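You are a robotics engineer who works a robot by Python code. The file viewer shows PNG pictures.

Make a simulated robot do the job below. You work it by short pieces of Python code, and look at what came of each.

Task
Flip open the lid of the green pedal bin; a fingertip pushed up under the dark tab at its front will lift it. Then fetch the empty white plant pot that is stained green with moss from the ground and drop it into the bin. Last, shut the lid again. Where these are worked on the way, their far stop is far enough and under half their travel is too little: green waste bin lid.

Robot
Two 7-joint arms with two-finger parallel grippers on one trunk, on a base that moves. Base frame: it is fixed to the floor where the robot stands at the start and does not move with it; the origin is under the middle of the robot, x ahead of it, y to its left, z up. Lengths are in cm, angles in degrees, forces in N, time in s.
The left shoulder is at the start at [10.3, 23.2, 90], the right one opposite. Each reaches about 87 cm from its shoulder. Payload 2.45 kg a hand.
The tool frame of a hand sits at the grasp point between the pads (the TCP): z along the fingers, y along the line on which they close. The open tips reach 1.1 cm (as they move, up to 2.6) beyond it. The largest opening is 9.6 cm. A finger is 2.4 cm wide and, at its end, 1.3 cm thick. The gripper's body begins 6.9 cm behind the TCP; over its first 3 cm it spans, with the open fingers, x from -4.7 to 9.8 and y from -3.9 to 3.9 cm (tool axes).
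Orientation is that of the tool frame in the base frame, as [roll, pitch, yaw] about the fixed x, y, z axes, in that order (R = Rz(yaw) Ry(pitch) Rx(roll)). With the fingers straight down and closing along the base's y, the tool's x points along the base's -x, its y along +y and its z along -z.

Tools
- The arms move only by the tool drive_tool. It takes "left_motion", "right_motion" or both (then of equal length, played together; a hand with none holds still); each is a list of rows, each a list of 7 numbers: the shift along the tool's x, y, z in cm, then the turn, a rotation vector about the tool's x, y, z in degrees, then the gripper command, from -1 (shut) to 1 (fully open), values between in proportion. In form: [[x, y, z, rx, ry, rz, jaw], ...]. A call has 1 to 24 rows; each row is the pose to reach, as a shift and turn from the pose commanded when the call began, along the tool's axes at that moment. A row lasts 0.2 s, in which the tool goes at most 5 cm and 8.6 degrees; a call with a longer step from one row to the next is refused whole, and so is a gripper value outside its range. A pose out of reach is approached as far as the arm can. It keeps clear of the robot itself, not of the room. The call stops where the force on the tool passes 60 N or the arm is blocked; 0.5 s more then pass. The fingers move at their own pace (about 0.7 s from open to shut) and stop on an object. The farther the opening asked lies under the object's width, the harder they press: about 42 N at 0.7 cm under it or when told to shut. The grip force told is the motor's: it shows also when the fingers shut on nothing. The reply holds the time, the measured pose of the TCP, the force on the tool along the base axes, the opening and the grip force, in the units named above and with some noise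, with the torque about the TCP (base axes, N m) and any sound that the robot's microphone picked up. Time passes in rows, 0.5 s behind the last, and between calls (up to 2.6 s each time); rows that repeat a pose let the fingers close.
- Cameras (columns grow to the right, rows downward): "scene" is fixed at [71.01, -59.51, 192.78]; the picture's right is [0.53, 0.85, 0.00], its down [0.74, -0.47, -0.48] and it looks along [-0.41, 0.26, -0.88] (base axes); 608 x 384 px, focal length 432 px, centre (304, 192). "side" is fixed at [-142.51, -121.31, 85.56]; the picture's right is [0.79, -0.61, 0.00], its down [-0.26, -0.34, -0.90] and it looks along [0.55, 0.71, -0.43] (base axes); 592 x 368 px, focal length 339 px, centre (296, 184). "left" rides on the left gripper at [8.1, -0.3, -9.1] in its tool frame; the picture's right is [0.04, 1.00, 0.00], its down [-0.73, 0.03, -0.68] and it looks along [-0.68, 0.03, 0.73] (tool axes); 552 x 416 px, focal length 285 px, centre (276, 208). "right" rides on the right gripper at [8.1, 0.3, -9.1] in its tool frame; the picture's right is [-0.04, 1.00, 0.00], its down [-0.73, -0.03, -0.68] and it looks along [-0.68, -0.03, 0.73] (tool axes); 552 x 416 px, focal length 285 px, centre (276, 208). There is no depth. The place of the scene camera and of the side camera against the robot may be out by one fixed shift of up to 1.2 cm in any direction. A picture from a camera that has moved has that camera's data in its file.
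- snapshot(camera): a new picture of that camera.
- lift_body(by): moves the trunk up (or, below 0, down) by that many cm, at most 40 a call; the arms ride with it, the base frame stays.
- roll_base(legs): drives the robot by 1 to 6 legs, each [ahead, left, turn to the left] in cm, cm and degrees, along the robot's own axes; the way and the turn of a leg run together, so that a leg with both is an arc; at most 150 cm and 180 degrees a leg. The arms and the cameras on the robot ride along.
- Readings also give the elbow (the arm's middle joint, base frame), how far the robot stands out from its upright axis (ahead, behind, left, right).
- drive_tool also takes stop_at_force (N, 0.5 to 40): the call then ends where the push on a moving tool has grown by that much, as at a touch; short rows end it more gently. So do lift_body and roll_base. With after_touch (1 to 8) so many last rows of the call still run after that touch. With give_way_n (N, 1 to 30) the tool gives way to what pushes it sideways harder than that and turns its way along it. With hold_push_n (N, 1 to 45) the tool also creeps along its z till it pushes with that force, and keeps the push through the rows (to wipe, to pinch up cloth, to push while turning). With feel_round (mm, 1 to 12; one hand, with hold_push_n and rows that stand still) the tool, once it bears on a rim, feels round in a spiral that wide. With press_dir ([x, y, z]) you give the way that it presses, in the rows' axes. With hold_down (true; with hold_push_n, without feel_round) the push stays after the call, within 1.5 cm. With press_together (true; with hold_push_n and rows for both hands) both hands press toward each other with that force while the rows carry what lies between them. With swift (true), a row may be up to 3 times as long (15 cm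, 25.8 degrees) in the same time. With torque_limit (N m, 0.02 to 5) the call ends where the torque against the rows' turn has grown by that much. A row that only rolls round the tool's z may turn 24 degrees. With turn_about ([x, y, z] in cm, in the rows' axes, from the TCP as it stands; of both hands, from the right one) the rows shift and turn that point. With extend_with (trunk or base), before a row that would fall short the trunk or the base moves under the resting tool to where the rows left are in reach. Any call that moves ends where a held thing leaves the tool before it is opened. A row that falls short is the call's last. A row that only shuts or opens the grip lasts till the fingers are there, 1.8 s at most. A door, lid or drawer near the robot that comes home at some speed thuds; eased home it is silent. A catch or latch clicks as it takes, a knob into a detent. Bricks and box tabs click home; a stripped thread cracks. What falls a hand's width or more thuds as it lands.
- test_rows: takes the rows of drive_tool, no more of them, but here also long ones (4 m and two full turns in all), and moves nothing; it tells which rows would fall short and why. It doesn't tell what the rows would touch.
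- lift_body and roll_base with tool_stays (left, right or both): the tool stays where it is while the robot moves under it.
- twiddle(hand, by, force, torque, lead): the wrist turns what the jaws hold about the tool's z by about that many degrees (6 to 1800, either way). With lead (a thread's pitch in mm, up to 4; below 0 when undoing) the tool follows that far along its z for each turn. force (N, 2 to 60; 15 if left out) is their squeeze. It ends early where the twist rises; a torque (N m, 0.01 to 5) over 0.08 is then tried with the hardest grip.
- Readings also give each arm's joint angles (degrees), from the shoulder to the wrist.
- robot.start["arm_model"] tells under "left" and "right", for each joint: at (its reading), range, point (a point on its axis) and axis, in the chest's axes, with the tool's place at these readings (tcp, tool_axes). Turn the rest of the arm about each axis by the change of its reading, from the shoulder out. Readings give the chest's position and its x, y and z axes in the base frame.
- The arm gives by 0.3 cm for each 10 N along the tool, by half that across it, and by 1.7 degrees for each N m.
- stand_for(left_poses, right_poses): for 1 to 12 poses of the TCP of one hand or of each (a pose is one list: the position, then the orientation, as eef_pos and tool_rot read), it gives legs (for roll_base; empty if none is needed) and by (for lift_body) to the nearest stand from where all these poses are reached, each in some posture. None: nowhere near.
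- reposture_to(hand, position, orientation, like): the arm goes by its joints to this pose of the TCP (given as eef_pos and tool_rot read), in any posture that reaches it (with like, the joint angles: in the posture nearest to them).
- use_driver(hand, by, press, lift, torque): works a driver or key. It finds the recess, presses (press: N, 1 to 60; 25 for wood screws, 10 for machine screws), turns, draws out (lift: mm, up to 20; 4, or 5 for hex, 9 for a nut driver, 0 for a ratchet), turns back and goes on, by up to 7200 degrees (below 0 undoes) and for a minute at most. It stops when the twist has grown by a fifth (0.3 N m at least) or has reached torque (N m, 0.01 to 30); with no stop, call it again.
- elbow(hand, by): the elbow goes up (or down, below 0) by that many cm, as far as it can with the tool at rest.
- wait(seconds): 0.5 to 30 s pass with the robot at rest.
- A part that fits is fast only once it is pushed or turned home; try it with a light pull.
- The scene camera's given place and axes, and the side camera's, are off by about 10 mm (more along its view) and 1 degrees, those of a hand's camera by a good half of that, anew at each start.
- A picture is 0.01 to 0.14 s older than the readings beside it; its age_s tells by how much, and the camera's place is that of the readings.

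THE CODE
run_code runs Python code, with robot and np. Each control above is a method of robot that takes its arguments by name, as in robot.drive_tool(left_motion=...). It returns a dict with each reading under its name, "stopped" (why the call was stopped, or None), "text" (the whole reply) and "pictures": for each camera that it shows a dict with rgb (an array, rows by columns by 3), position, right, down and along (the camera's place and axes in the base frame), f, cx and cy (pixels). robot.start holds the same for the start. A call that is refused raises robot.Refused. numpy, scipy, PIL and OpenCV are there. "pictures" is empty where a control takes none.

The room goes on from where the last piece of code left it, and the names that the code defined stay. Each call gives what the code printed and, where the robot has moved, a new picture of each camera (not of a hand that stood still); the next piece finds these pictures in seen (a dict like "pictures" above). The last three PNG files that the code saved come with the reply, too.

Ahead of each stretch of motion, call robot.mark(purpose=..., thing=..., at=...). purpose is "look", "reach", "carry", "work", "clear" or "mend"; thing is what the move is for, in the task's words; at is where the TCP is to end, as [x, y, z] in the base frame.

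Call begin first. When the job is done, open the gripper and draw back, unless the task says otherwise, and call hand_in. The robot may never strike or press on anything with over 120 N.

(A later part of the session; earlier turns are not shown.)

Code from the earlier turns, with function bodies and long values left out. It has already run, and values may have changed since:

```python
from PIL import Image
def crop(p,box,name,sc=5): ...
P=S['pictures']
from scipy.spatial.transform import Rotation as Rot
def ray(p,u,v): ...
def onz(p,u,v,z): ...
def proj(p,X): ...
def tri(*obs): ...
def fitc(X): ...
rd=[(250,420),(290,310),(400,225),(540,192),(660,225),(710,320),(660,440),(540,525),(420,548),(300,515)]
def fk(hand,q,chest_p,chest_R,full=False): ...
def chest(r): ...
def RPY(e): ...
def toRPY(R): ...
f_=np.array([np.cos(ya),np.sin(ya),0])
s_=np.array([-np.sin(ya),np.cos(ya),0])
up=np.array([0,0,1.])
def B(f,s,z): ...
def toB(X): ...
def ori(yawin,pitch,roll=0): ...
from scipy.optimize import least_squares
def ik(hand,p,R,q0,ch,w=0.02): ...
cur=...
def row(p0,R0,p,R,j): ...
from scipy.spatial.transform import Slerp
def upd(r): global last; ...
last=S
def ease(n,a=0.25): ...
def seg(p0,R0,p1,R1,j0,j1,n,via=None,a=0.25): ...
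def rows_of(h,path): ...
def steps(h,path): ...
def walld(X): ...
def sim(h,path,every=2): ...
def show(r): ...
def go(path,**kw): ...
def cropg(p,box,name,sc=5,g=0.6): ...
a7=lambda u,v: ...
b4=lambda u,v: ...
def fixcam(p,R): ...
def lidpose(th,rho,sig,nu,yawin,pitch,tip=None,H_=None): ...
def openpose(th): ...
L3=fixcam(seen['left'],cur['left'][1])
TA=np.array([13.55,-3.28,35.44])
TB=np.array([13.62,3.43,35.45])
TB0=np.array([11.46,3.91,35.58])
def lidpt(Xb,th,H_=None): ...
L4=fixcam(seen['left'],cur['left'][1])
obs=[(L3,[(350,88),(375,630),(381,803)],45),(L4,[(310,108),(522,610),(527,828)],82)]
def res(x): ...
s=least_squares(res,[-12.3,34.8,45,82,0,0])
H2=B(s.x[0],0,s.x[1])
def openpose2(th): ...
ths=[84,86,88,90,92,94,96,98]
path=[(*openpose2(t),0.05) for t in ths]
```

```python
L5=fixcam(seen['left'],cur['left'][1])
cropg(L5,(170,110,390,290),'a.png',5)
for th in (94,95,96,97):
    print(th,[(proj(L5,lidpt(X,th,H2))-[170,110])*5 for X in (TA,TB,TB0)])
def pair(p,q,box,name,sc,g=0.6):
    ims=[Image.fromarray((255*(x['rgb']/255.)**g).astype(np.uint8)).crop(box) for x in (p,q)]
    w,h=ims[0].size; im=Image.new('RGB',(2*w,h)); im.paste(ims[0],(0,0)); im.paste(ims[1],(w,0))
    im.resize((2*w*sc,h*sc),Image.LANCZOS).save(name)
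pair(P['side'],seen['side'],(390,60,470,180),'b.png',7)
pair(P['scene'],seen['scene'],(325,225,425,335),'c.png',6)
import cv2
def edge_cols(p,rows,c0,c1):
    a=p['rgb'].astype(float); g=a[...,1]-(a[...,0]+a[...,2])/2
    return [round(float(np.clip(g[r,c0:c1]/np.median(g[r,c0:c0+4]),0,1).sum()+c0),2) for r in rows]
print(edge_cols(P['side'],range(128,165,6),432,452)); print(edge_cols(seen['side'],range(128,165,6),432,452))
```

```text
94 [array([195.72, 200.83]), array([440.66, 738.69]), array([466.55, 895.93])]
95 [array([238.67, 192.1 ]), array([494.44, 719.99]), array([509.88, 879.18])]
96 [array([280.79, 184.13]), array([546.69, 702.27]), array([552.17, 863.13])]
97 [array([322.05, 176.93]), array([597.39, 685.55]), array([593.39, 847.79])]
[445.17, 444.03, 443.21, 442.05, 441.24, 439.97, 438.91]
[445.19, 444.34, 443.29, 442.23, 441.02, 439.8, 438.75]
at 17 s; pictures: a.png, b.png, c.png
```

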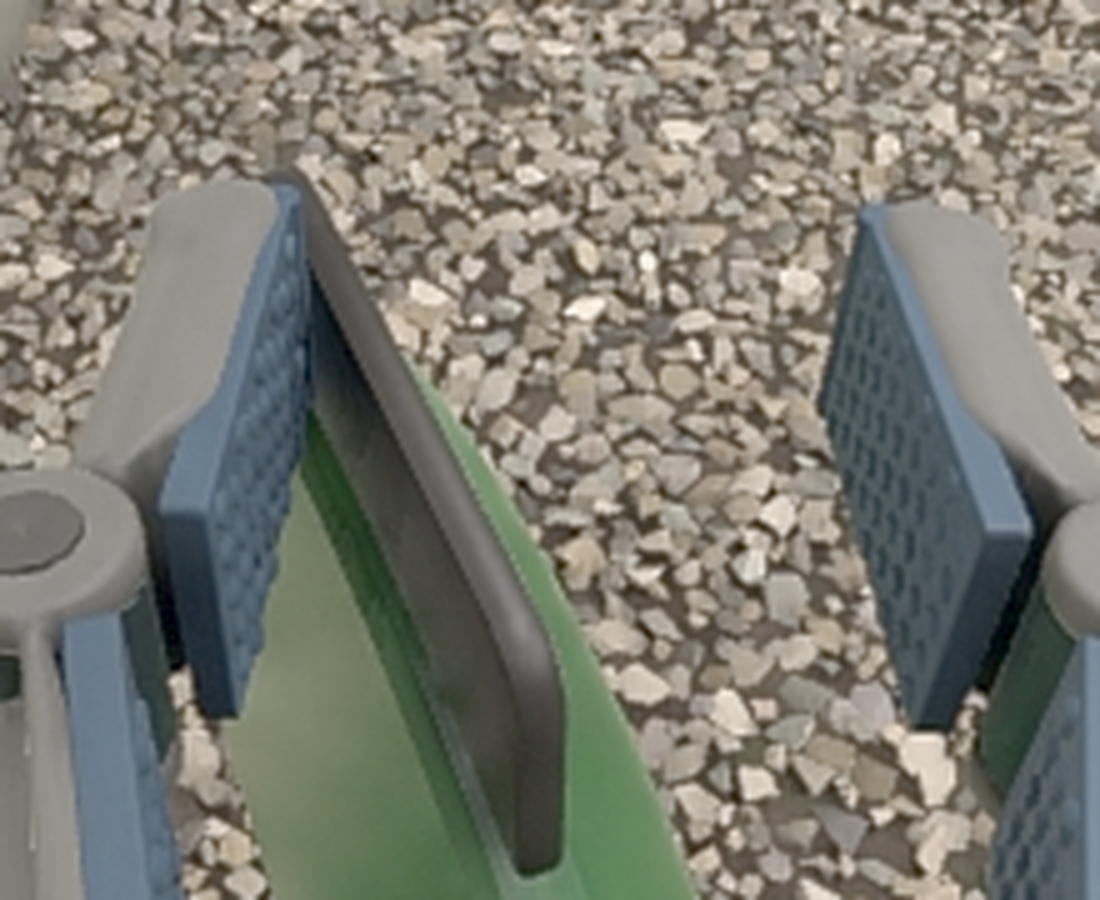

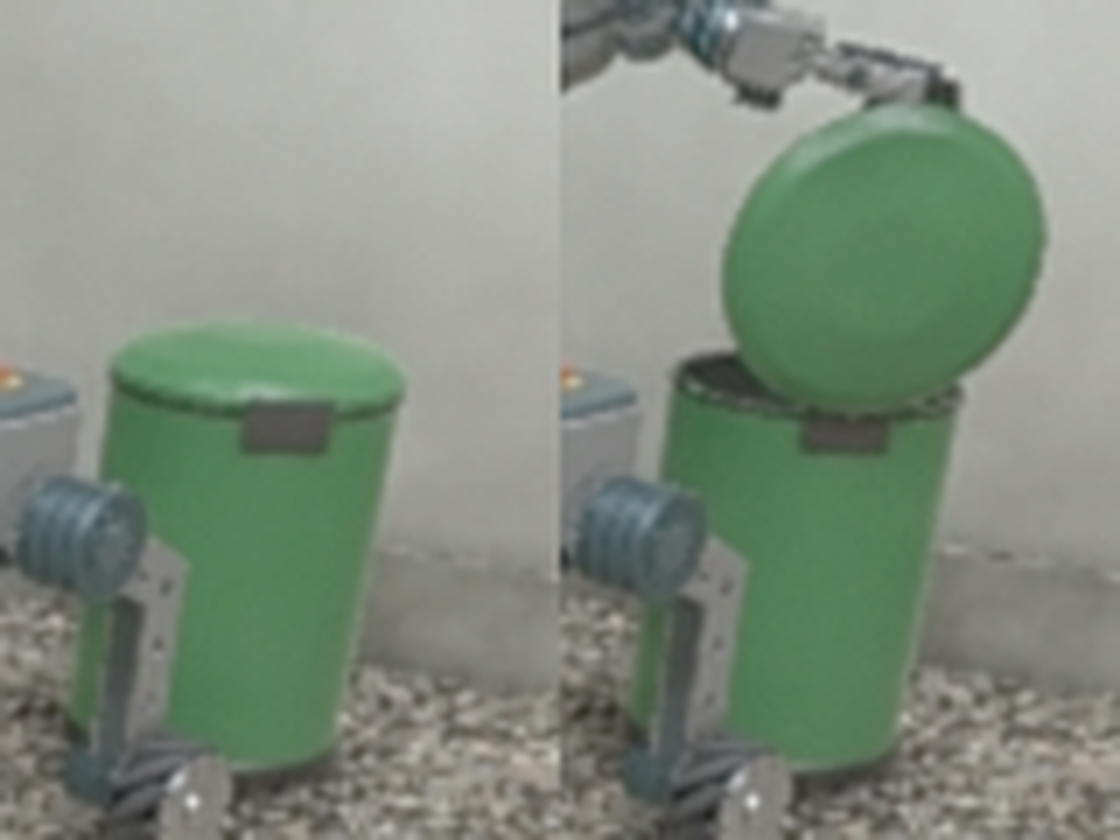

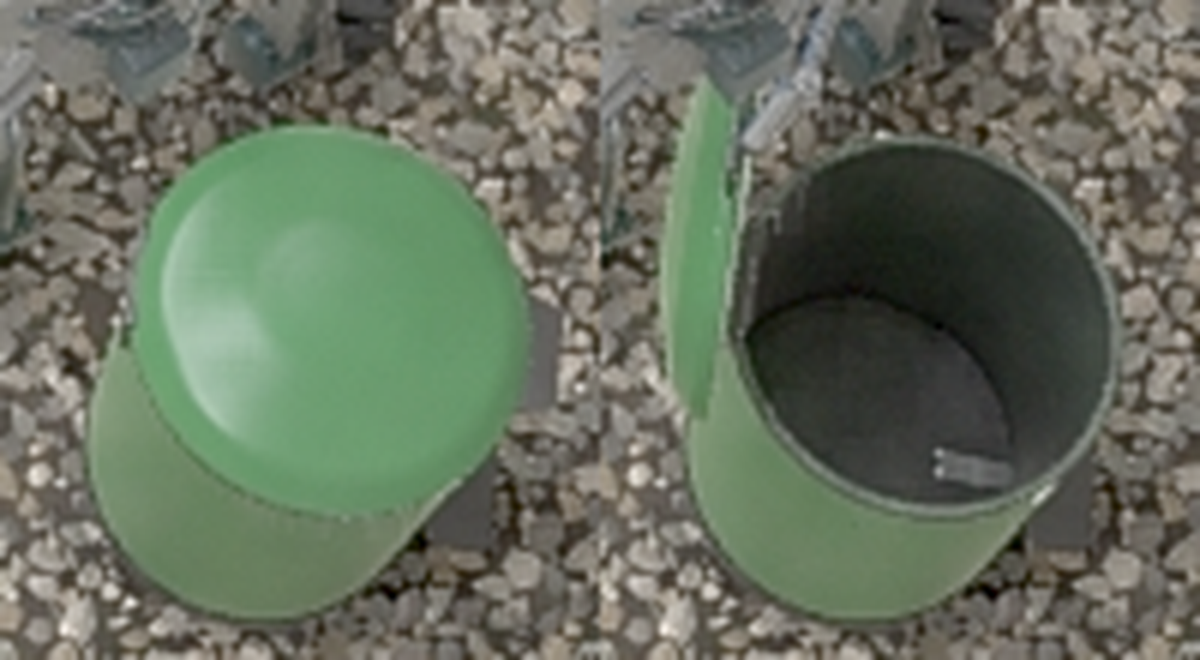

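```python
# rotate the scene camera so that it agrees with the hand cameras at the bin
def rotcam(p,rv):
    q=dict(p);R=Rot.from_rotvec(rv).as_matrix()
    for k in ('right','down','along'): q[k]=R@p[k]
    return q
known=[(B(*TA),(300+705/6,200+557/6)),(B(*TB),(300+710/6,200+462/6)),(np.array([39,49,29.]),(468,206))]
s=least_squares(lambda x:np.r_[np.concatenate([(proj(rotcam(P['scene'],x),X)-uv)*w for (X,uv),w in zip(known,(1,1,0.3))]),x*100],[0,0,0]);print(np.degrees(s.x),s.fun)
SC=rotcam(P['scene'],s.x); scfix=s.x
print('pot',tri((SC,70+388/9,30+402/9),(P['side'],140+480/8,270+368/8)))
# top view of the ground
def topview(p,name,z=0,x0=-190,x1=90,y0=-150,y1=90,sc=4):
    xs=np.arange(x0,x1,1/sc);ys=np.arange(y1,y0,-1/sc)
    X,Y=np.meshgrid(xs,ys);W=np.stack([X,Y,0*X+z],-1)
    uv=proj(p,W).astype(np.float32); uv[((W-p['position'])@p['along'])<1]=-10
    im=cv2.remap(p['rgb'],uv[...,0],uv[...,1],cv2.INTER_CUBIC)
    for x in range(int(np.ceil(x0/20)*20),x1,20):
        cv2.line(im,(int((x-x0)*sc),0),(int((x-x0)*sc),im.shape[0]),(0,255,255),1);cv2.putText(im,str(x),(int((x-x0)*sc)+2,14),0,0.45,(255,255,0),1)
    for y in range(int(np.ceil(y0/20)*20),y1,20):
        cv2.line(im,(0,int((y1-y)*sc)),(im.shape[1],int((y1-y)*sc)),(0,255,255),1);cv2.putText(im,str(y),(2,int((y1-y)*sc)-2),0,0.45,(255,255,0),1)
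    Image.fromarray(im).save(name)
topview(SC,'a.png');topview(P['side'],'b.png')
```

```text
[ 0.87 -0.93 -0.33] [-0.03  0.98  0.48 -0.46 -0.06 -1.5   1.52 -1.62 -0.58]
pot (array([-123.01,  -53.56,   15.67]), [0.5755504059211269, 0.575550405921144])
at 17 s; pictures: a.png, b.png
```

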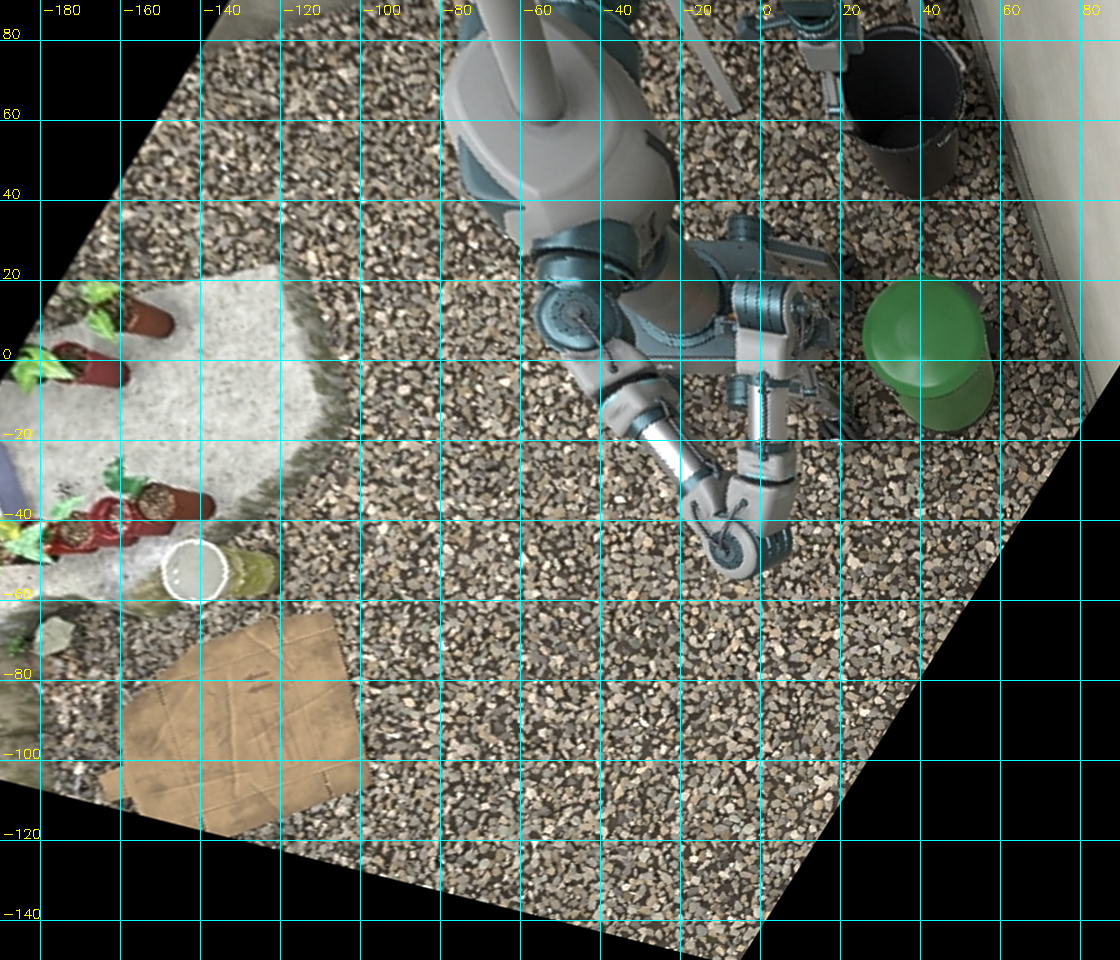

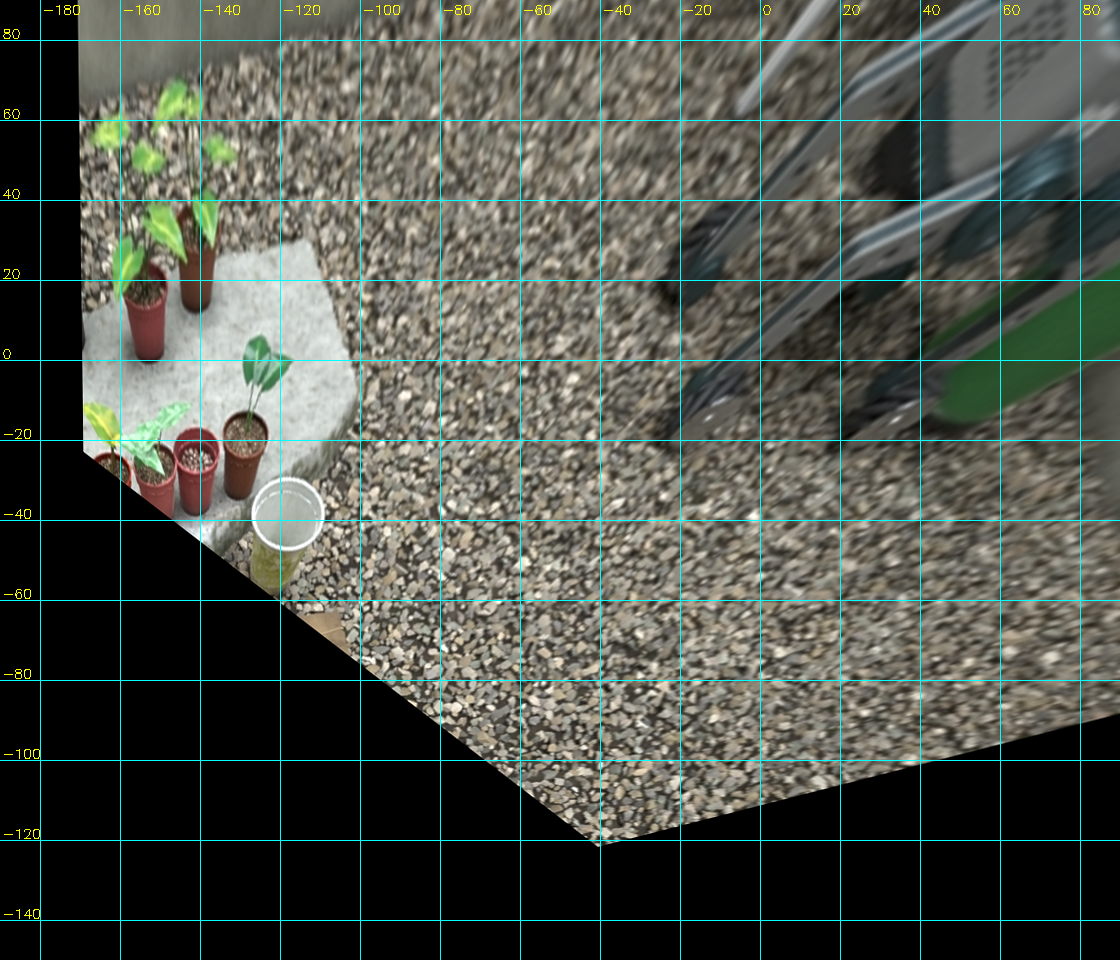

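```python
def down(chi,tilt=0):
    x=np.array([np.cos(np.radians(chi)),np.sin(np.radians(chi)),0]);z=-up
    R=np.c_[x,np.cross(z,x),z]
    return R@Rot.from_euler('y',tilt,degrees=True).as_matrix()
from scipy.interpolate import PchipInterpolator
def spline(keys,n,a=0.15):
    # keys: (t,p,R,jaw)
    t=[k[0] for k in keys];Pp=PchipInterpolator(t,np.array([k[1] for k in keys]));J=PchipInterpolator(t,[k[3] for k in keys])
    sl=Slerp(t,Rot.from_matrix([k[2] for k in keys]))
    return [(Pp(s),sl(s).as_matrix(),float(J(s))) for s in np.clip(ease(n,a)*t[-1],0,t[-1])]
p0,R0=cur['left']
pt=np.array([30,27,47.]);Rt_=down(255)
Rm=Slerp([0,1],Rot.from_matrix([R0,Rt_]))
keys=[(0,p0,R0,0.05),(2,p0+3.0*s_+2.2*up+0.5*f_,R0,0.05),(4.5,p0+9*s_+3*up+5*f_,Rm(0.06).as_matrix(),0.05),(10,np.array([34,11,57.]),Rm(0.42).as_matrix(),0.05),(17,pt,Rt_,0.05)]
path=spline(keys,18)
print(steps('left',path)); sim('left',path,1)
for p,R,j in path[:7]:
    print([toB(p+R@np.array(x)) for x in ([-1.15,-2.5,2.0],[-1.15,2.5,2.0],[-4.7,3.9,-6.9])])
print(toB(lidpt(TB,96,H2)))
print(robot.test_rows(left_motion=rows_of('left',path))['text'])
```

```text
[np.float64(3.9424705077718265), np.float64(7.327488009001737)]
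0 [ 34.37 -16.18  62.43] [  19.   10.  -52.  126. -155.   38.  -22.] 0.0 elb [ 9. 27. 56.] wr [27.  3. 66.] cam [ 32. -10.  74.] wall 45.0 46.0
1 [ 33.57 -15.19  63.43] [  17.   11.  -52.  129. -156.   40.  -21.] 0.0 elb [ 8. 27. 56.] wr [26.  4. 67.] cam [31. -9. 75.] wall 46.0 47.0
2 [ 32.81 -13.43  64.15] [  16.   14.  -51.  133. -155.   41.  -21.] 0.0 elb [ 8. 29. 56.] wr [25.  5. 68.] cam [30. -8. 75.] wall 46.0 47.0
3 [ 32.13 -10.47  64.58] [  16.   19.  -49.  138. -153.   44.  -20.] 0.0 elb [ 7. 32. 57.] wr [25.  8. 69.] cam [30. -5. 76.] wall 46.0 46.0
4 [31.77 -7.04 64.79] [  16.   25.  -46.  142. -150.   45.  -19.] 0.0 elb [ 8. 36. 58.] wr [25. 12. 70.] cam [29. -2. 76.] wall 45.0 45.0
5 [31.93 -3.77 64.4 ] [  20.   32.  -45.  144. -144.   46.  -18.] 0.64 elb [10. 40. 60.] wr [26. 14. 71.] cam [30.  0. 76.] wall 44.0 43.0
6 [32.4  -0.32 63.2 ] [  24.   41.  -44.  144. -138.   45.  -18.] 1.06 elb [12. 44. 63.] wr [27. 17. 71.] cam [30.  3. 76.] wall 43.0 41.0
7 [33.02  3.18 61.47] [  26.   49.  -43.  144. -132.   45.  -20.] 0.66 elb [13. 48. 66.] wr [29. 20. 71.] cam [31.  5. 74.] wall 41.0 39.0
8 [33.59  6.57 59.54] [  27.   56.  -43.  144. -127.   45.  -23.] 0.0 elb [14. 50. 69.] wr [29. 23. 72.] cam [32.  7. 72.] wall 40.0 38.0
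9 [33.95  9.71 57.71] [  29.   61.  -43.  142. -122.   46.  -28.] 0.0 elb [14. 52. 72.] wr [30. 25. 71.] cam [32.  9. 71.] wall 39.0 36.0
10 [33.97 12.51 56.19] [  30.   64.  -43.  141. -120.   49.  -31.] 0.0 elb [14. 53. 74.] wr [31. 26. 71.] cam [32. 11. 69.] wall 38.0 35.0
11 [33.78 15.18 54.73] [  32.   66.  -44.  140. -119.   53.  -34.] 0.0 elb [14. 54. 75.] wr [31. 27. 71.] cam [32. 12. 67.] wall 38.0 34.0
12 [33.42 17.74 53.25] [  33.   68.  -45.  139. -120.   58.  -36.] 0.0 elb [15. 54. 76.] wr [32. 28. 71.] cam [32. 13. 65.] wall 38.0 34.0
13 [32.88 20.18 51.78] [  34.   69.  -47.  138. -123.   64.  -38.] 0.0 elb [15. 54. 76.] wr [32. 28. 71.] cam [31. 14. 63.] wall 38.0 34.0
14 [32.18 22.47 50.31] [  34.   69.  -49.  138. -126.   69.  -39.] 0.0 elb [15. 54. 76.] wr [32. 28. 70.] cam [30. 15. 61.] wall 39.0 34.0
15 [31.31 24.6  48.83] [  34.   68.  -51.  137. -131.   74.  -40.] 0.0 elb [15. 54. 76.] wr [31. 28. 69.] cam [29. 16. 59.] wall 40.0 34.0
16 [30.49 26.19 47.64] [  34.   68.  -53.  137. -135.   78.  -41.] 0.0 elb [15. 54. 75.] wr [30. 27. 68.] cam [28. 17. 57.] wall 40.0 35.0
17 [30. 27. 47.] [  34.   67.  -55.  137. -137.   81.  -41.] 0.0 elb [15. 54. 75.] wr [30. 27. 68.] cam [27. 18. 56.] wall 41.0 35.0
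[array([-15.07,  -0.47,  60.97]), array([-19.62,   1.6 ,  60.87]), array([-16.96,  10.73,  59.03])]
[array([-14.9 ,   0.79,  61.98]), array([-19.45,   2.86,  61.88]), array([-16.79,  11.99,  60.04])]
[array([-14.15,   2.56,  62.68]), array([-18.69,   4.66,  62.57]), array([-15.98,  13.79,  60.82])]
[array([-12.47,   5.11,  63.09]), array([-16.97,   7.26,  62.92]), array([-14.11,  16.4 ,  61.47])]
[array([-10.23,   7.75,  63.26]), array([-14.7 ,   9.97,  63.05]), array([-11.68,  19.1 ,  61.9 ])]
[array([-7.74,  9.94, 62.8 ]), array([-12.12,  12.32,  62.47]), array([-8.76, 21.39, 62.1 ])]
[array([-4.89, 12.02, 61.52]), array([-9.16, 14.59, 61.09]), array([-5.49, 23.53, 61.58])]
[-15.51   3.43  61.21]
left hand would fall short: row 6, 7, 8, 9 (row 6: joint 4 at its end (1 is at the shoulder); short by 1.5 cm and 2.0 degrees; another posture of the arm reaches the last pose; with extend_with the robot looks for a place from which the rows are in reach)
at 17 s; pictures: scene, side
```

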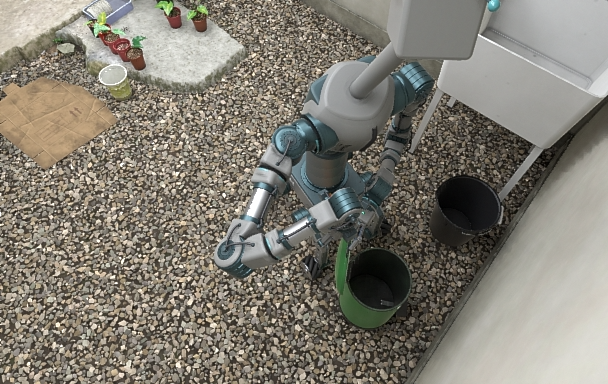

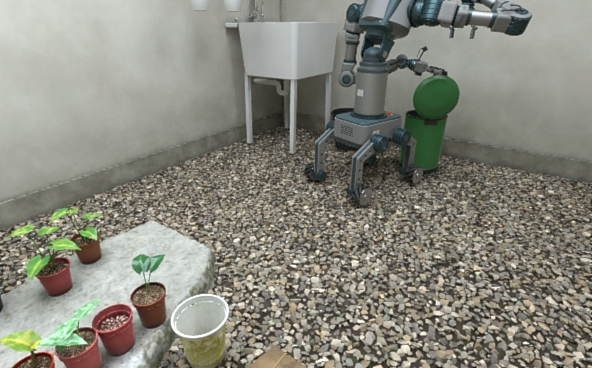

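```python
pt=np.array([35,22,42.]);Rt_=down(255)
Rm=Slerp([0,1],Rot.from_matrix([R0,Rt_]))
keys=[(0,p0,R0,0.05),(2.2,p0+4.5*s_+1.0*up+0.8*f_,R0,0.05),(4.5,p0+9.5*s_+0.3*up+5.5*f_,Rm(0.07).as_matrix(),0.05),(10,np.array([37,9,52.]),Rm(0.46).as_matrix(),0.05),(16.5,pt,Rt_,0.05)]
path=spline(keys,17)
print(steps('left',path)); sim('left',path,2)
for p,R,j in path[:12]:
    print([toB(p+R@np.array(x)) for x in ([-1.15,-2.5,2.0],[-1.15,2.5,2.0],[-4.7,3.9,-6.9],[9.8,0,-8])])
print(robot.test_rows(left_motion=rows_of('left',path))['text'])
```

```text
[np.float64(4.043457800167905), np.float64(7.550299384308717)]
0 [ 34.04 -15.91  62.15] [  18.   11.  -52.  126. -155.   37.  -22.] 0.0 elb [ 9. 27. 56.] wr [26.  3. 66.] cam [ 31. -10.  73.] wall 46.0 46.0
2 [ 32.07 -12.29  62.78] [  15.   17.  -51.  133. -154.   38.  -22.] 0.0 elb [ 7. 31. 57.] wr [24.  6. 67.] cam [29. -6. 74.] wall 46.0 47.0
4 [31.75 -5.83 62.07] [  15.   29.  -47.  140. -147.   40.  -21.] 0.0 elb [ 8. 38. 59.] wr [25. 13. 68.] cam [29. -1. 74.] wall 45.0 45.0
6 [33.54  0.25 59.12] [  22.   41.  -44.  140. -136.   45.  -23.] 0.0 elb [12. 44. 63.] wr [28. 18. 69.] cam [32.  3. 72.] wall 41.0 40.0
8 [36.34  6.02 54.4 ] [  29.   49.  -44.  134. -126.   49.  -31.] 0.0 elb [15. 48. 66.] wr [32. 21. 68.] cam [35.  6. 67.] wall 37.0 35.0
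10 [36.99 11.06 50.5 ] [  34.   53.  -47.  130. -124.   57.  -37.] 0.0 elb [16. 49. 68.] wr [35. 23. 67.] cam [35.  8. 63.] wall 36.0 32.0
12 [36.8  15.61 47.11] [  37.   54.  -51.  127. -128.   68.  -40.] 0.0 elb [17. 49. 69.] wr [36. 24. 66.] cam [35. 10. 59.] wall 36.0 31.0
14 [36.01 19.69 43.92] [  40.   53.  -56.  124. -135.   78.  -42.] 0.0 elb [18. 49. 69.] wr [36. 23. 64.] cam [34. 12. 54.] wall 37.0 31.0
16 [35. 22. 42.] [  41.   52.  -60.  123. -141.   84.  -43.] 0.0 elb [18. 49. 68.] wr [35. 22. 63.] cam [32. 13. 50.] wall 38.0 32.0
[array([-15.1 ,  -0.04,  60.7 ]), array([-19.65,   2.03,  60.6 ]), array([-16.99,  11.16,  58.75]), array([-14.39,   8.16,  73.28])]
[array([-14.94,   1.86,  61.17]), array([-19.48,   3.94,  61.07]), array([-16.82,  13.06,  59.23]), array([-14.22,  10.07,  73.76])]
[array([-13.83,   3.88,  61.32]), array([-18.37,   5.97,  61.2 ]), array([-15.66,  15.1 ,  59.44]), array([-13.16,  11.99,  73.96])]
[array([-11.72,   6.23,  61.03]), array([-16.22,   8.41,  60.85]), array([-13.31,  17.54,  59.48]), array([-11.31,  13.91,  73.95])]
[array([-9.36,  8.61, 60.52]), array([-13.81,  10.87,  60.28]), array([-10.71,  19.99,  59.33]), array([-9.24, 15.82, 73.72])]
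[array([-6.76, 10.37, 59.37]), array([-11.1 ,  12.83,  58.99]), array([-7.6 , 21.86, 58.98]), array([-7.33, 16.54, 73.07])]
[array([-3.68, 11.62, 57.41]), array([-7.89, 14.28, 56.93]), array([-4.07, 23.13, 57.88]), array([-5.01, 16.75, 71.49])]
[array([-0.48, 12.64, 55.02]), array([-4.54, 15.5 , 54.46]), array([-0.48, 24.08, 56.37]), array([-2.64, 16.73, 69.33])]
[array([ 2.49, 13.71, 52.55]), array([-1.41, 16.78, 51.94]), array([ 2.82, 25.01, 54.8 ]), array([-0.54, 16.78, 66.96])]
[array([ 4.88, 15.12, 50.36]), array([ 1.14, 18.39, 49.73]), array([ 5.45, 26.19, 53.52]), array([ 0.92, 17.21, 64.72])]
[array([ 6.7 , 16.88, 48.54]), array([ 3.17, 20.36, 47.91]), array([ 7.47, 27.59, 52.72]), array([ 1.66, 17.9 , 62.67])]
[array([ 8.42, 18.62, 46.78]), array([ 5.11, 22.31, 46.2 ]), array([ 9.28, 28.86, 51.99]), array([ 2.25, 18.62, 60.49])]
every row is in reach
at 17 s; pictures: scene, side
```

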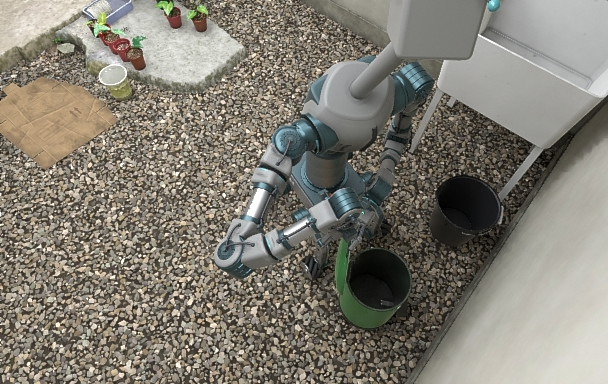

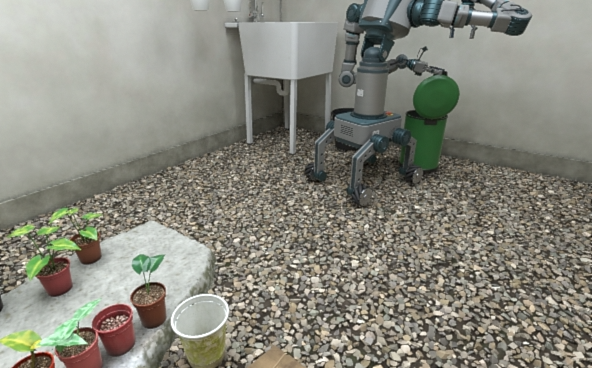

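```python
robot.mark(purpose='clear',thing='green waste bin lid',at=[float(x) for x in pt])
r6=go(path)
```

```text
stopped None
time 20.8
left_eef_pos [35.23, 22.02, 42.19]
left_tool_rot [-179.9, 0.4, -105.6]
left_ft_force [-0.5, 0.6, 0.4]
left_torque [0.04, 0.01, -0.01]
left_finger_gap 5.1
left_grip_force 0.0
left_joint angles [39.8, 51.7, -58.3, 124.1, -141.6, 85.4, -44.0]
left_elbow [18.33, 48.46, 68.2]
right_eef_pos [38.45, -23.61, 79.32]
robot x, y, heading [0.06, -0.14, -0.2]
chest position [8.94, -0.1, 90.59]
trunk travel left (down, up) [-7.5, 49.2]
stands out [43.3, 30.9, 56.1, 58.6]
>> left joints allow a turn about the tool's z of: [140.0, -250.0]
at 21 s; pictures: scene, left, side
```

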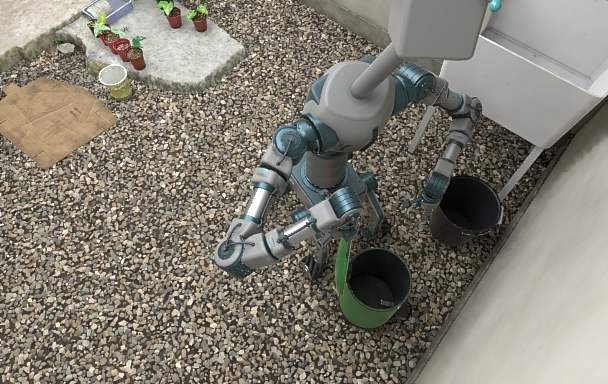

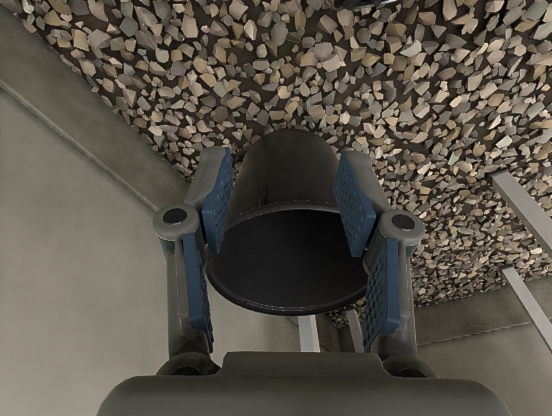

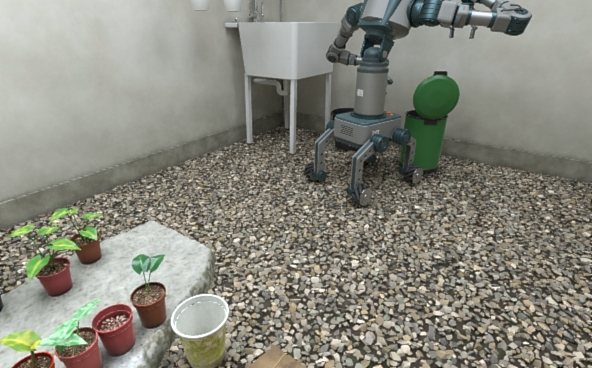

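```python
def R2d(a): a=np.radians(a); return np.array([[np.cos(a),-np.sin(a)],[np.sin(a),np.cos(a)]])
def Vm(a):
    t=np.radians(a)
    if abs(t)<1e-6: return np.eye(2)
    return np.array([[np.sin(t),-(1-np.cos(t))],[1-np.cos(t),np.sin(t)]])/t
def leg_to(a,b):
    d=R2d(-a[2])@(np.array(b[:2])-np.array(a[:2]));v=np.linalg.solve(Vm(b[2]-a[2]),d)
    return [float(v[0]),float(v[1]),float(b[2]-a[2])]
def run_legs(a,legs,n=20):
    out=[];a=np.array(a,float)
    for l in legs:
        for s in np.arange(1,n+1)/n:
            out.append(np.r_[a[:2]+R2d(a[2])@Vm(l[2]*s)@(np.array(l[:2])*s),a[2]+l[2]*s])
        a=out[-1]
    return out
def dpoly(X,poly):
    d=1e9
    for A,Bq in zip(poly[:-1],poly[1:]):
        A=np.array(A,float);Bq=np.array(Bq,float);t=np.clip((X-A)@(Bq-A)/((Bq-A)@(Bq-A)),0,1);d=min(d,np.linalg.norm(X-A-t*(Bq-A)))
    return d
OB={'sink':([(-25,110),(-9,57),(43,72)],0,86),'slab':([(-112,25),(-101,-5),(-104,-22),(-120,-35),(-135,-47)],0,8),'card':([(-130,-68),(-106,-63),(-97,-103)],0,3),
    'wall':([(110,-104),(79,-10),(40,110)],0,200),'lid':([tuple(B(-15,-12,0)[:2]),tuple(B(-15,12,0)[:2])],35,62)}
OC={'bin':((47.4,-5.6),12.5,0,36),'bucket':((39,49),14.5,0,30),'pot':((-123,-53.5),7.5,0,16)}
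def clear(poses,parts):
    res={}
    for a in poses:
        for nm,(xy,r,z0,z1) in parts.items():
            X=a[:2]+R2d(a[2])@np.array(xy)
            for k,(poly,b0,b1) in OB.items():
                dz=max(0,z0-b1,b0-z1);d=np.hypot(max(0,dpoly(X,poly)-r),dz)
                if d<res.get(k,(1e9,))[0]: res[k]=(round(float(d),1),nm)
            for k,(c,rr,b0,b1) in OC.items():
                dz=max(0,z0-b1,b0-z1);d=np.hypot(max(0,np.linalg.norm(X-c)-r-rr),dz)
                if d<res.get(k,(1e9,))[0]: res[k]=(round(float(d),1),nm)
    return res
parts={'FL':((21,20),7,0,30),'FR':((21,-20),7,0,30),'RL':((-21,20),7,0,30),'RR':((-21,-20),7,0,30),'Lelb':((18,48.5),7.5,60,76),'Relb':((30,-51),7.5,78,94),'Lhand':((35,22),7,40,70),'Lcam':((32.5,13),2.5,48,54),'Rhand':((38,-24),9,78,105)}
a0=last['robot x, y, heading']; goal=(-70,-56,120)
for mid in [None,(-30,-30,0),(-25,-30,20),(-30,-35,35),(-28,-32,45)]:
    legs=[leg_to(a0,goal)] if mid is None else [leg_to(a0,mid),leg_to(mid,goal)]
    print(mid,np.round(legs,1).tolist(),clear(run_legs(a0,legs),parts))
pg=[-122.4,-60.6,13.5]
print(robot.stand_for(left_poses=[pg+[float(x) for x in toRPY(down(5))]])['text'])
```

```text
None [[-101.0, 39.4, 120.2]] {'sink': (0.0, 'Lelb'), 'slab': (3.3, 'FL'), 'card': (10.2, 'FL'), 'wall': (30.5, 'Lhand'), 'lid': (8.0, 'FR'), 'bin': (11.9, 'FR'), 'bucket': (10.5, 'Lhand'), 'pot': (11.3, 'FL')}
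(-30, -30, 0) [[-30.0, -29.9, 0.2], [-51.4, 26.2, 120.0]] {'sink': (9.4, 'Lelb'), 'slab': (7.2, 'FL'), 'card': (10.2, 'FL'), 'wall': (26.8, 'Lhand'), 'lid': (9.5, 'Lcam'), 'bin': (9.5, 'Lhand'), 'bucket': (12.6, 'Lhand'), 'pot': (11.3, 'FL')}
(-25, -30, 20) [[-30.0, -25.2, 20.2], [-45.4, 38.0, 100.0]] {'sink': (8.7, 'Lelb'), 'slab': (8.8, 'FL'), 'card': (10.2, 'FL'), 'wall': (26.9, 'Lhand'), 'lid': (9.6, 'FR'), 'bin': (11.4, 'Lhand'), 'bucket': (12.2, 'Lhand'), 'pot': (11.3, 'FL')}
(-30, -35, 35) [[-39.7, -24.7, 35.2], [-32.0, 37.9, 85.0]] {'sink': (7.9, 'Lelb'), 'slab': (10.2, 'FL'), 'card': (10.2, 'FL'), 'wall': (27.5, 'Lhand'), 'lid': (9.6, 'FR'), 'bin': (12.2, 'Lhand'), 'bucket': (12.0, 'Lhand'), 'pot': (11.3, 'FL')}
(-28, -32, 45) [[-39.1, -19.3, 45.2], [-31.5, 41.4, 75.0]] {'sink': (6.1, 'Lelb'), 'slab': (10.6, 'FL'), 'card': (10.2, 'FL'), 'wall': (27.5, 'Lhand'), 'lid': (9.2, 'FR'), 'bin': (11.8, 'FR'), 'bucket': (11.8, 'Lhand'), 'pot': (11.3, 'FL')}
legs: [[-120.0, -90.0, 0.0], [0.0, 0.0, 15.0]]
by: 0.0
at 21 s; pictures: scene, side
```

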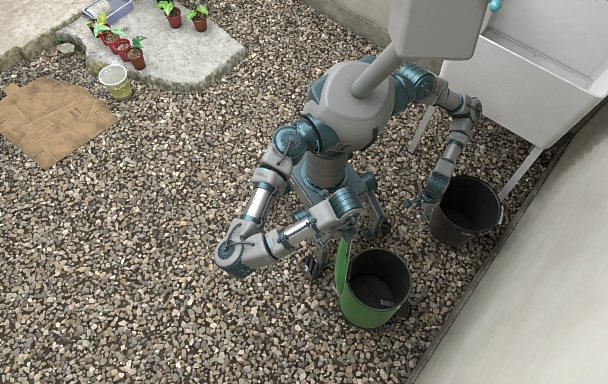

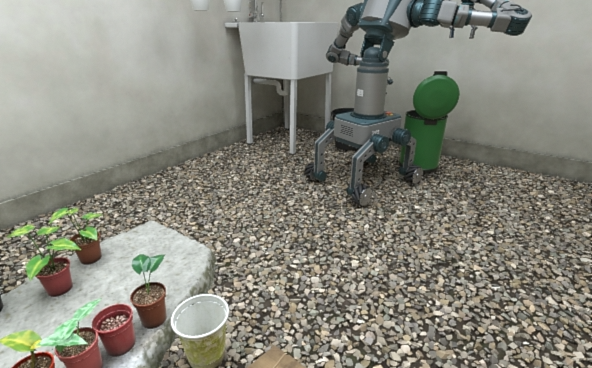

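```python
goal=(-68.5,-57,118); mid=(-30,-38,28)
legs=[leg_to(a0,mid),leg_to(mid,goal)]
print(np.round(legs,1).tolist(),clear(run_legs(a0,legs),parts))
robot.mark(purpose='reach',thing='empty white plant pot stained green with moss',at=pg)
r7=robot.roll_base(legs=legs);upd(r7);show(r7)
```

```text
[[-38.7, -29.8, 28.2], [-32.7, 34.7, 90.0]] {'sink': (8.6, 'Lelb'), 'slab': (12.0, 'FL'), 'card': (11.1, 'FL'), 'wall': (27.5, 'Lhand'), 'lid': (9.8, 'FR'), 'bin': (11.7, 'Lhand'), 'bucket': (12.3, 'Lhand'), 'pot': (13.1, 'FL')}
stopped None
time 27.5
left_eef_pos [-103.76, -35.12, 42.05]
left_tool_rot [-179.8, 0.2, 12.0]
left_ft_force [0.6, 0.3, 1.1]
left_torque [0.02, 0.01, 0.01]
left_finger_gap 5.1
left_grip_force 0.0
left_joint angles [39.8, 51.6, -58.3, 123.9, -141.6, 85.3, -44.0]
left_elbow [-119.34, -62.45, 67.79]
right_eef_pos [-64.84, -11.19, 79.27]
robot x, y, heading [-67.66, -56.24, 117.6]
chest position [-72.09, -48.24, 90.55]
trunk travel left (down, up) [-7.4, 49.2]
stands out [43.3, 30.6, 56.1, 58.5]
>> cut short: leg 2
at 28 s; pictures: scene, right, left, side
```

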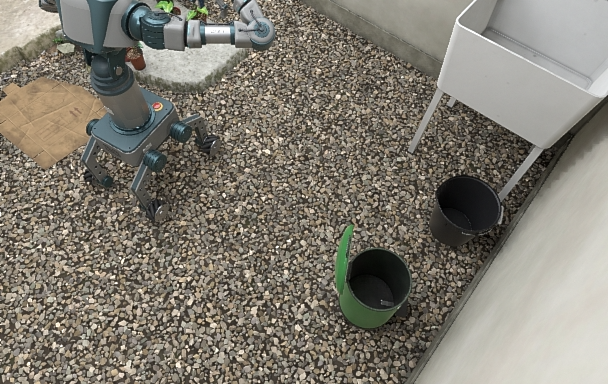

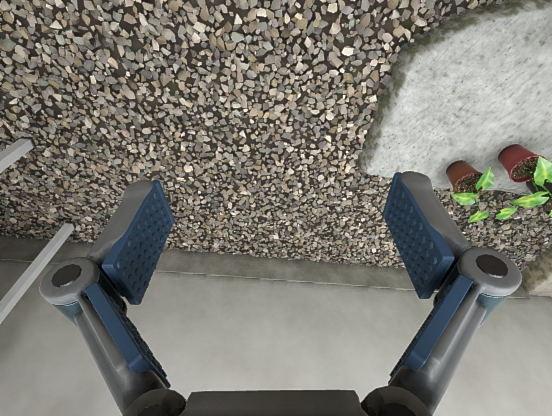

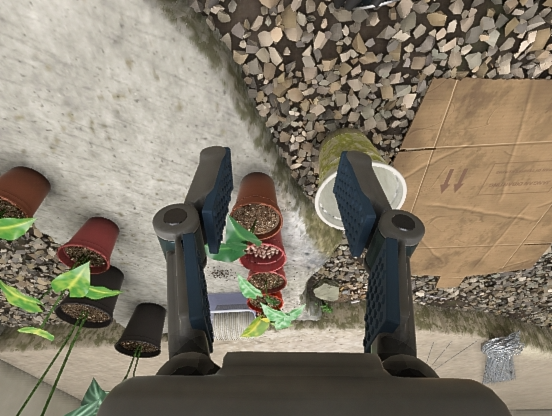

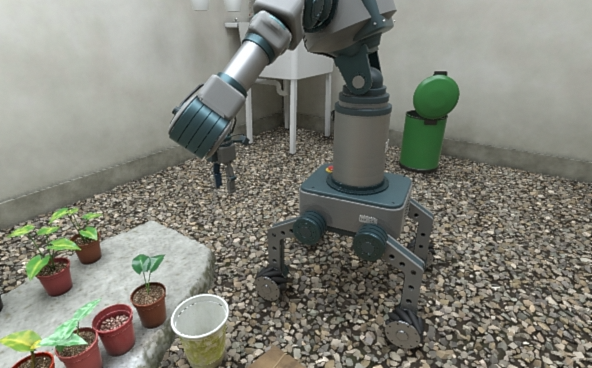

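```python
print(r7['text'])
L7=fixcam(seen['left'],cur['left'][1])
crop(L7,(290,110,430,250),'a.png',7)
pair(P['side'],seen['side'],(120,240,310,368),'b.png',3,1)
```

```text
time: 27.5
left_eef_pos: [-103.76, -35.12, 42.05]
left_tool_rot: [-179.8, 0.2, 12.0]
left_ft_force: [0.6, 0.3, 1.1]
left_torque: [0.02, 0.01, 0.01]
left_finger_gap: 5.1
left_grip_force: 0.0
left_joint angles: [39.8, 51.6, -58.3, 123.9, -141.6, 85.3, -44.0]
left_elbow: [-119.34, -62.45, 67.79]
right_eef_pos: [-64.84, -11.19, 79.27]
right_tool_rot: [-180.0, -0.1, -62.3]
right_ft_force: [0.2, -0.9, -0.6]
right_torque: [0.02, -0.02, -0.01]
right_finger_gap: 9.59
right_grip_force: 0.1
right_joint angles: [97.2, 57.7, -47.7, 137.7, 105.2, -115.2, 80.1]
right_elbow: [-36.69, -5.55, 86.28]
trunk travel left (down, up): [-7.4, 49.2]
robot x, y, heading: [-67.66, -56.24, 117.6]
stands out: [43.3, 30.6, 56.1, 58.5]
chest position: [-72.09, -48.24, 90.55]
chest axes: [[-0.4218, 0.8081, -0.4112], [-0.8864, -0.4628, -0.0002], [-0.1905, 0.3644, 0.9115]]
cut short: leg 2
at 28 s; pictures: a.png, b.png
```

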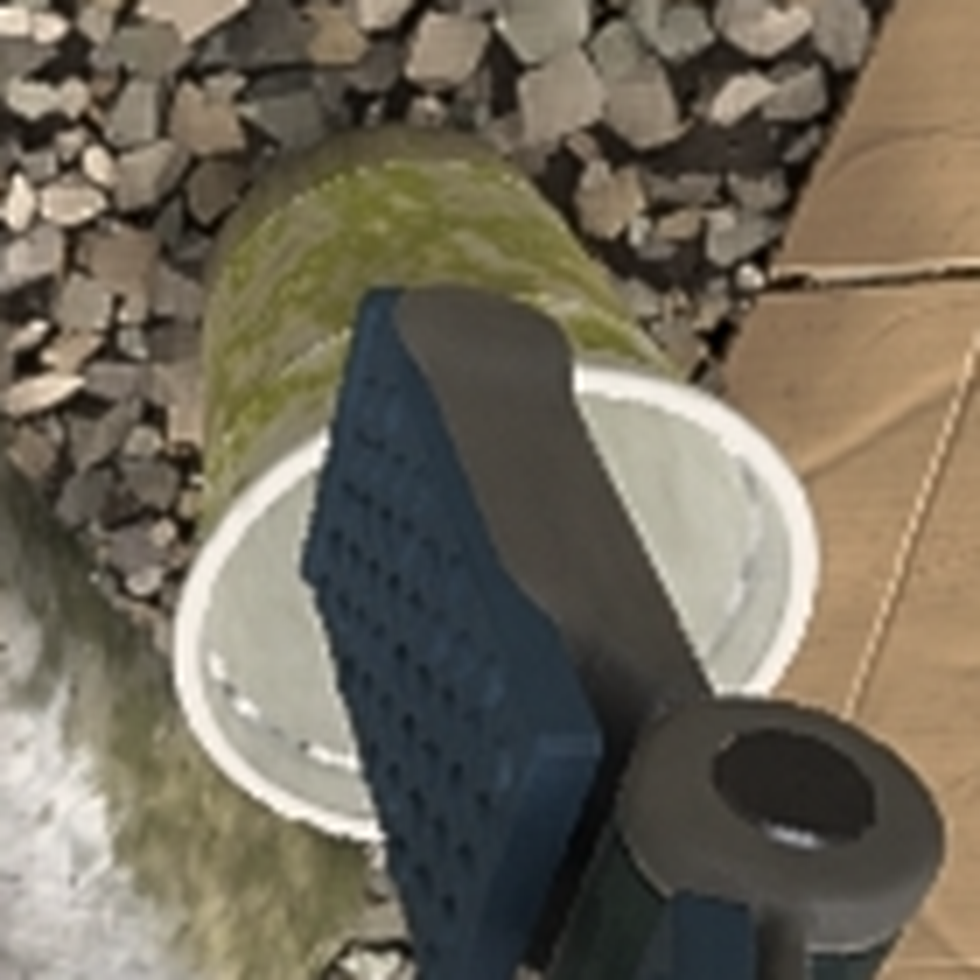

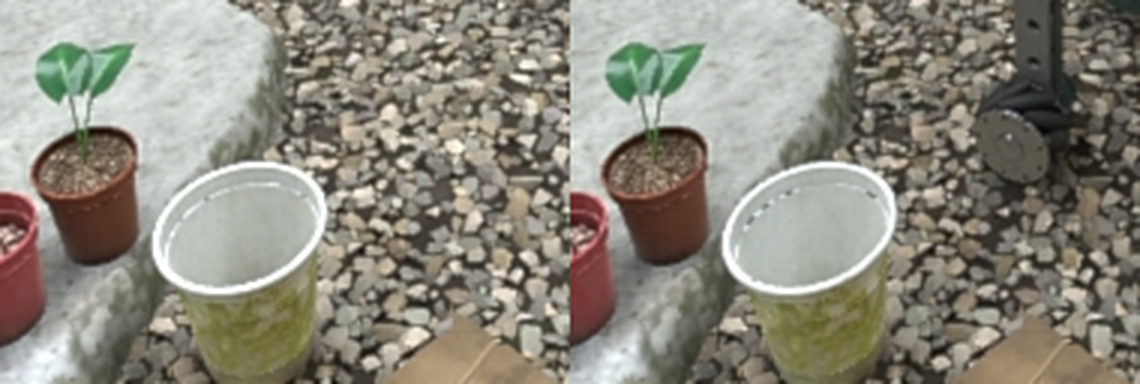

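```python
rl=[(325,428),(250,482),(195,560),(174,650),(195,735),(270,805),(370,842),(775,690),(812,620),(818,550),(785,465),(700,392),(580,366)]
for z in (13,14,15,16,17,18):
    print(z,fitc(np.array([onz(L7,290+u/7,110+v/7,z) for u,v in rl])),fitc(np.array([onz(P['side'],140+u/8,270+v/8,z) for u,v in rd])))
bl_=[(210,270),(250,185),(320,140),(400,123),(480,140)]
print(fitc(np.array([onz(L7,290+u/7,110+v/7,0) for u,v in bl_])))
print('plant',tri((L7,235,238),(P['side'],148,262)),'brown rim',tri((L7,256,220),(P['side'],148,294)))
```

```text
13 (array([-124.98,  -55.35]), np.float64(8.019416979173819), np.float64(0.06189157756047514)) (array([-121.75,  -51.32]), np.float64(7.696374749224728), np.float64(0.07671961228197112))
14 (array([-124.22,  -54.75]), np.float64(7.808167024458746), np.float64(0.06026121054117203)) (array([-122.04,  -52.29]), np.float64(7.590305637466029), np.float64(0.07566228576210182))
15 (array([-123.46,  -54.16]), np.float64(7.596917069743092), np.float64(0.05863084352186463)) (array([-122.32,  -53.25]), np.float64(7.484236525707685), np.float64(0.07460495924222546))
16 (array([-122.7 ,  -53.57]), np.float64(7.385667115027885), np.float64(0.057000476502557094)) (array([-122.61,  -54.22]), np.float64(7.378167413949833), np.float64(0.07354763272235186))
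17 (array([-121.94,  -52.97]), np.float64(7.174417160313577), np.float64(0.05537010948325138)) (array([-122.9 ,  -55.18]), np.float64(7.2720983021903995), np.float64(0.07249030620247991))
18 (array([-121.18,  -52.38]), np.float64(6.96316720559829), np.float64(0.05373974246394405)) (array([-123.18,  -56.15]), np.float64(7.166029190432204), np.float64(0.07143297968260592))
(array([-122.86,  -53.64]), np.float64(4.81566920739456), np.float64(0.04031361041785462))
plant (array([-128.7 ,  -34.56,   23.54]), [0.29553381568475834, 0.29553381568474263]) brown rim (array([-131.39,  -38.08,   16.03]), [0.0558289845617246, 0.05582898456175559])
at 28 s; pictures: none, as the robot has not moved
```

```python
PC=np.array([-122.8,-53.7,0]); dd=np.radians(282); e_o=np.array([np.cos(dd),np.sin(dd),0])
Rg=down(12)@Rot.from_euler('x',10,degrees=True).as_matrix()
pg=PC+6.7*e_o+13.8*up
print(pg,Rg[:,2],Rg[:,1])
p0,R0=cur['left']
pa=pg-8*Rg[:,2]
keys=[(0,p0,R0,0.05),(5,np.array([-115.5,-53,33.]),Slerp([0,1],Rot.from_matrix([R0,Rg]))(0.6).as_matrix(),0.05),(9,pa,Rg,0.05),(13,pg,Rg,0.05)]
path=spline(keys,16,0.22)
print(steps('left',path)); sim('left',path,1)
print(robot.test_rows(left_motion=rows_of('left',path))['text'])
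```

```text
[-121.41  -60.25   13.8 ] [-0.04  0.17 -0.98] [ 0.2  -0.96 -0.17]
[np.float64(4.397428341049094), np.float64(1.090668728831523)]
0 [-104.8   -36.69   41.58] [  38.   55.  -58.  124. -142.   82.  -45.] 0.0 elb [-120.  -64.   69.] wr [-105.  -37.   62.] cam [-95. -35.  50.] wall 174.0 183.0
1 [-106.52  -39.32   40.68] [  35.   60.  -58.  124. -142.   76.  -46.] 0.0 elb [-121.  -66.   71.] wr [-106.  -40.   61.] cam [-97. -37.  49.] wall 176.0 186.0
2 [-108.79  -42.77   39.27] [  30.   66.  -58.  124. -144.   67.  -46.] 0.0 elb [-122.  -69.   74.] wr [-109.  -44.   60.] cam [-99. -41.  48.] wall 179.0 189.0
3 [-111.02  -46.17   37.59] [  26.   71.  -59.  122. -146.   57.  -46.] 0.0 elb [-122.  -71.   76.] wr [-111.  -47.   58.] cam [-101.  -45.   46.] wall 182.0 192.0
4 [-113.05  -49.27   35.75] [  22.   75.  -60.  118. -149.   48.  -46.] 0.0 elb [-123.  -72.   78.] wr [-113.  -51.   56.] cam [-103.  -48.   44.] wall 185.0 195.0
5 [-114.87  -52.04   33.78] [  19.   76.  -61.  113. -151.   40.  -45.] 0.0 elb [-123.  -73.   79.] wr [-114.  -54.   54.] cam [-105.  -51.   42.] wall 188.0 198.0
6 [-116.54  -54.61   31.59] [  17.   76.  -62.  107. -154.   32.  -44.] 0.0 elb [-122.  -73.   79.] wr [-116.  -57.   52.] cam [-107.  -54.   40.] wall 190.0 200.0
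7 [-118.25  -57.29   28.92] [  14.   74.  -62.  100. -156.   25.  -45.] 0.0 elb [-122.  -73.   78.] wr [-118.  -60.   49.] cam [-108.  -56.   37.] wall 193.0 203.0
8 [-119.77  -59.67   26.05] [  13.   71.  -63.   91. -157.   18.  -46.] 0.0 elb [-121.  -74.   76.] wr [-119.  -63.   46.] cam [-110.  -59.   34.] wall 195.0 205.0
9 [-120.82  -61.25   23.32] [  14.   68.  -65.   82. -157.   12.  -47.] 0.0 elb [-120.  -73.   74.] wr [-120.  -65.   44.] cam [-111.  -61.   32.] wall 197.0 206.0
10 [-121.16  -61.61   21.02] [  16.   64.  -68.   75. -156.    8.  -49.] 0.0 elb [-119.  -73.   72.] wr [-120.  -65.   41.] cam [-111.  -61.   29.] wall 197.0 207.0
11 [-121.26  -61.57   18.97] [  20.   61.  -72.   69. -154.    6.  -50.] 0.0 elb [-118.  -71.   70.] wr [-121.  -65.   39.] cam [-111.  -61.   27.] wall 197.0 207.0
12 [-121.34  -61.4    17.07] [  24.   57.  -77.   63. -153.    3.  -50.] 0.0 elb [-118.  -70.   69.] wr [-121.  -65.   37.] cam [-111.  -61.   25.] wall 197.0 207.0
13 [-121.39  -61.03   15.44] [  27.   54.  -82.   57. -152.    0.  -49.] 0.0 elb [-117.  -68.   67.] wr [-121.  -65.   36.] cam [-111.  -60.   24.] wall 197.0 207.0
14 [-121.4   -60.59   14.37] [  29.   51.  -85.   53. -151.   -2.  -47.] 0.0 elb [-116.  -67.   66.] wr [-121.  -64.   35.] cam [-112.  -60.   23.] wall 197.0 207.0
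15 [-121.41  -60.25   13.8 ] [  30.   50.  -88.   50. -151.   -2.  -46.] 0.0 elb [-116.  -67.   66.] wr [-121.  -64.   34.] cam [-112.  -60.   22.] wall 197.0 207.0
every row is in reach
at 28 s; pictures: scene, side
```

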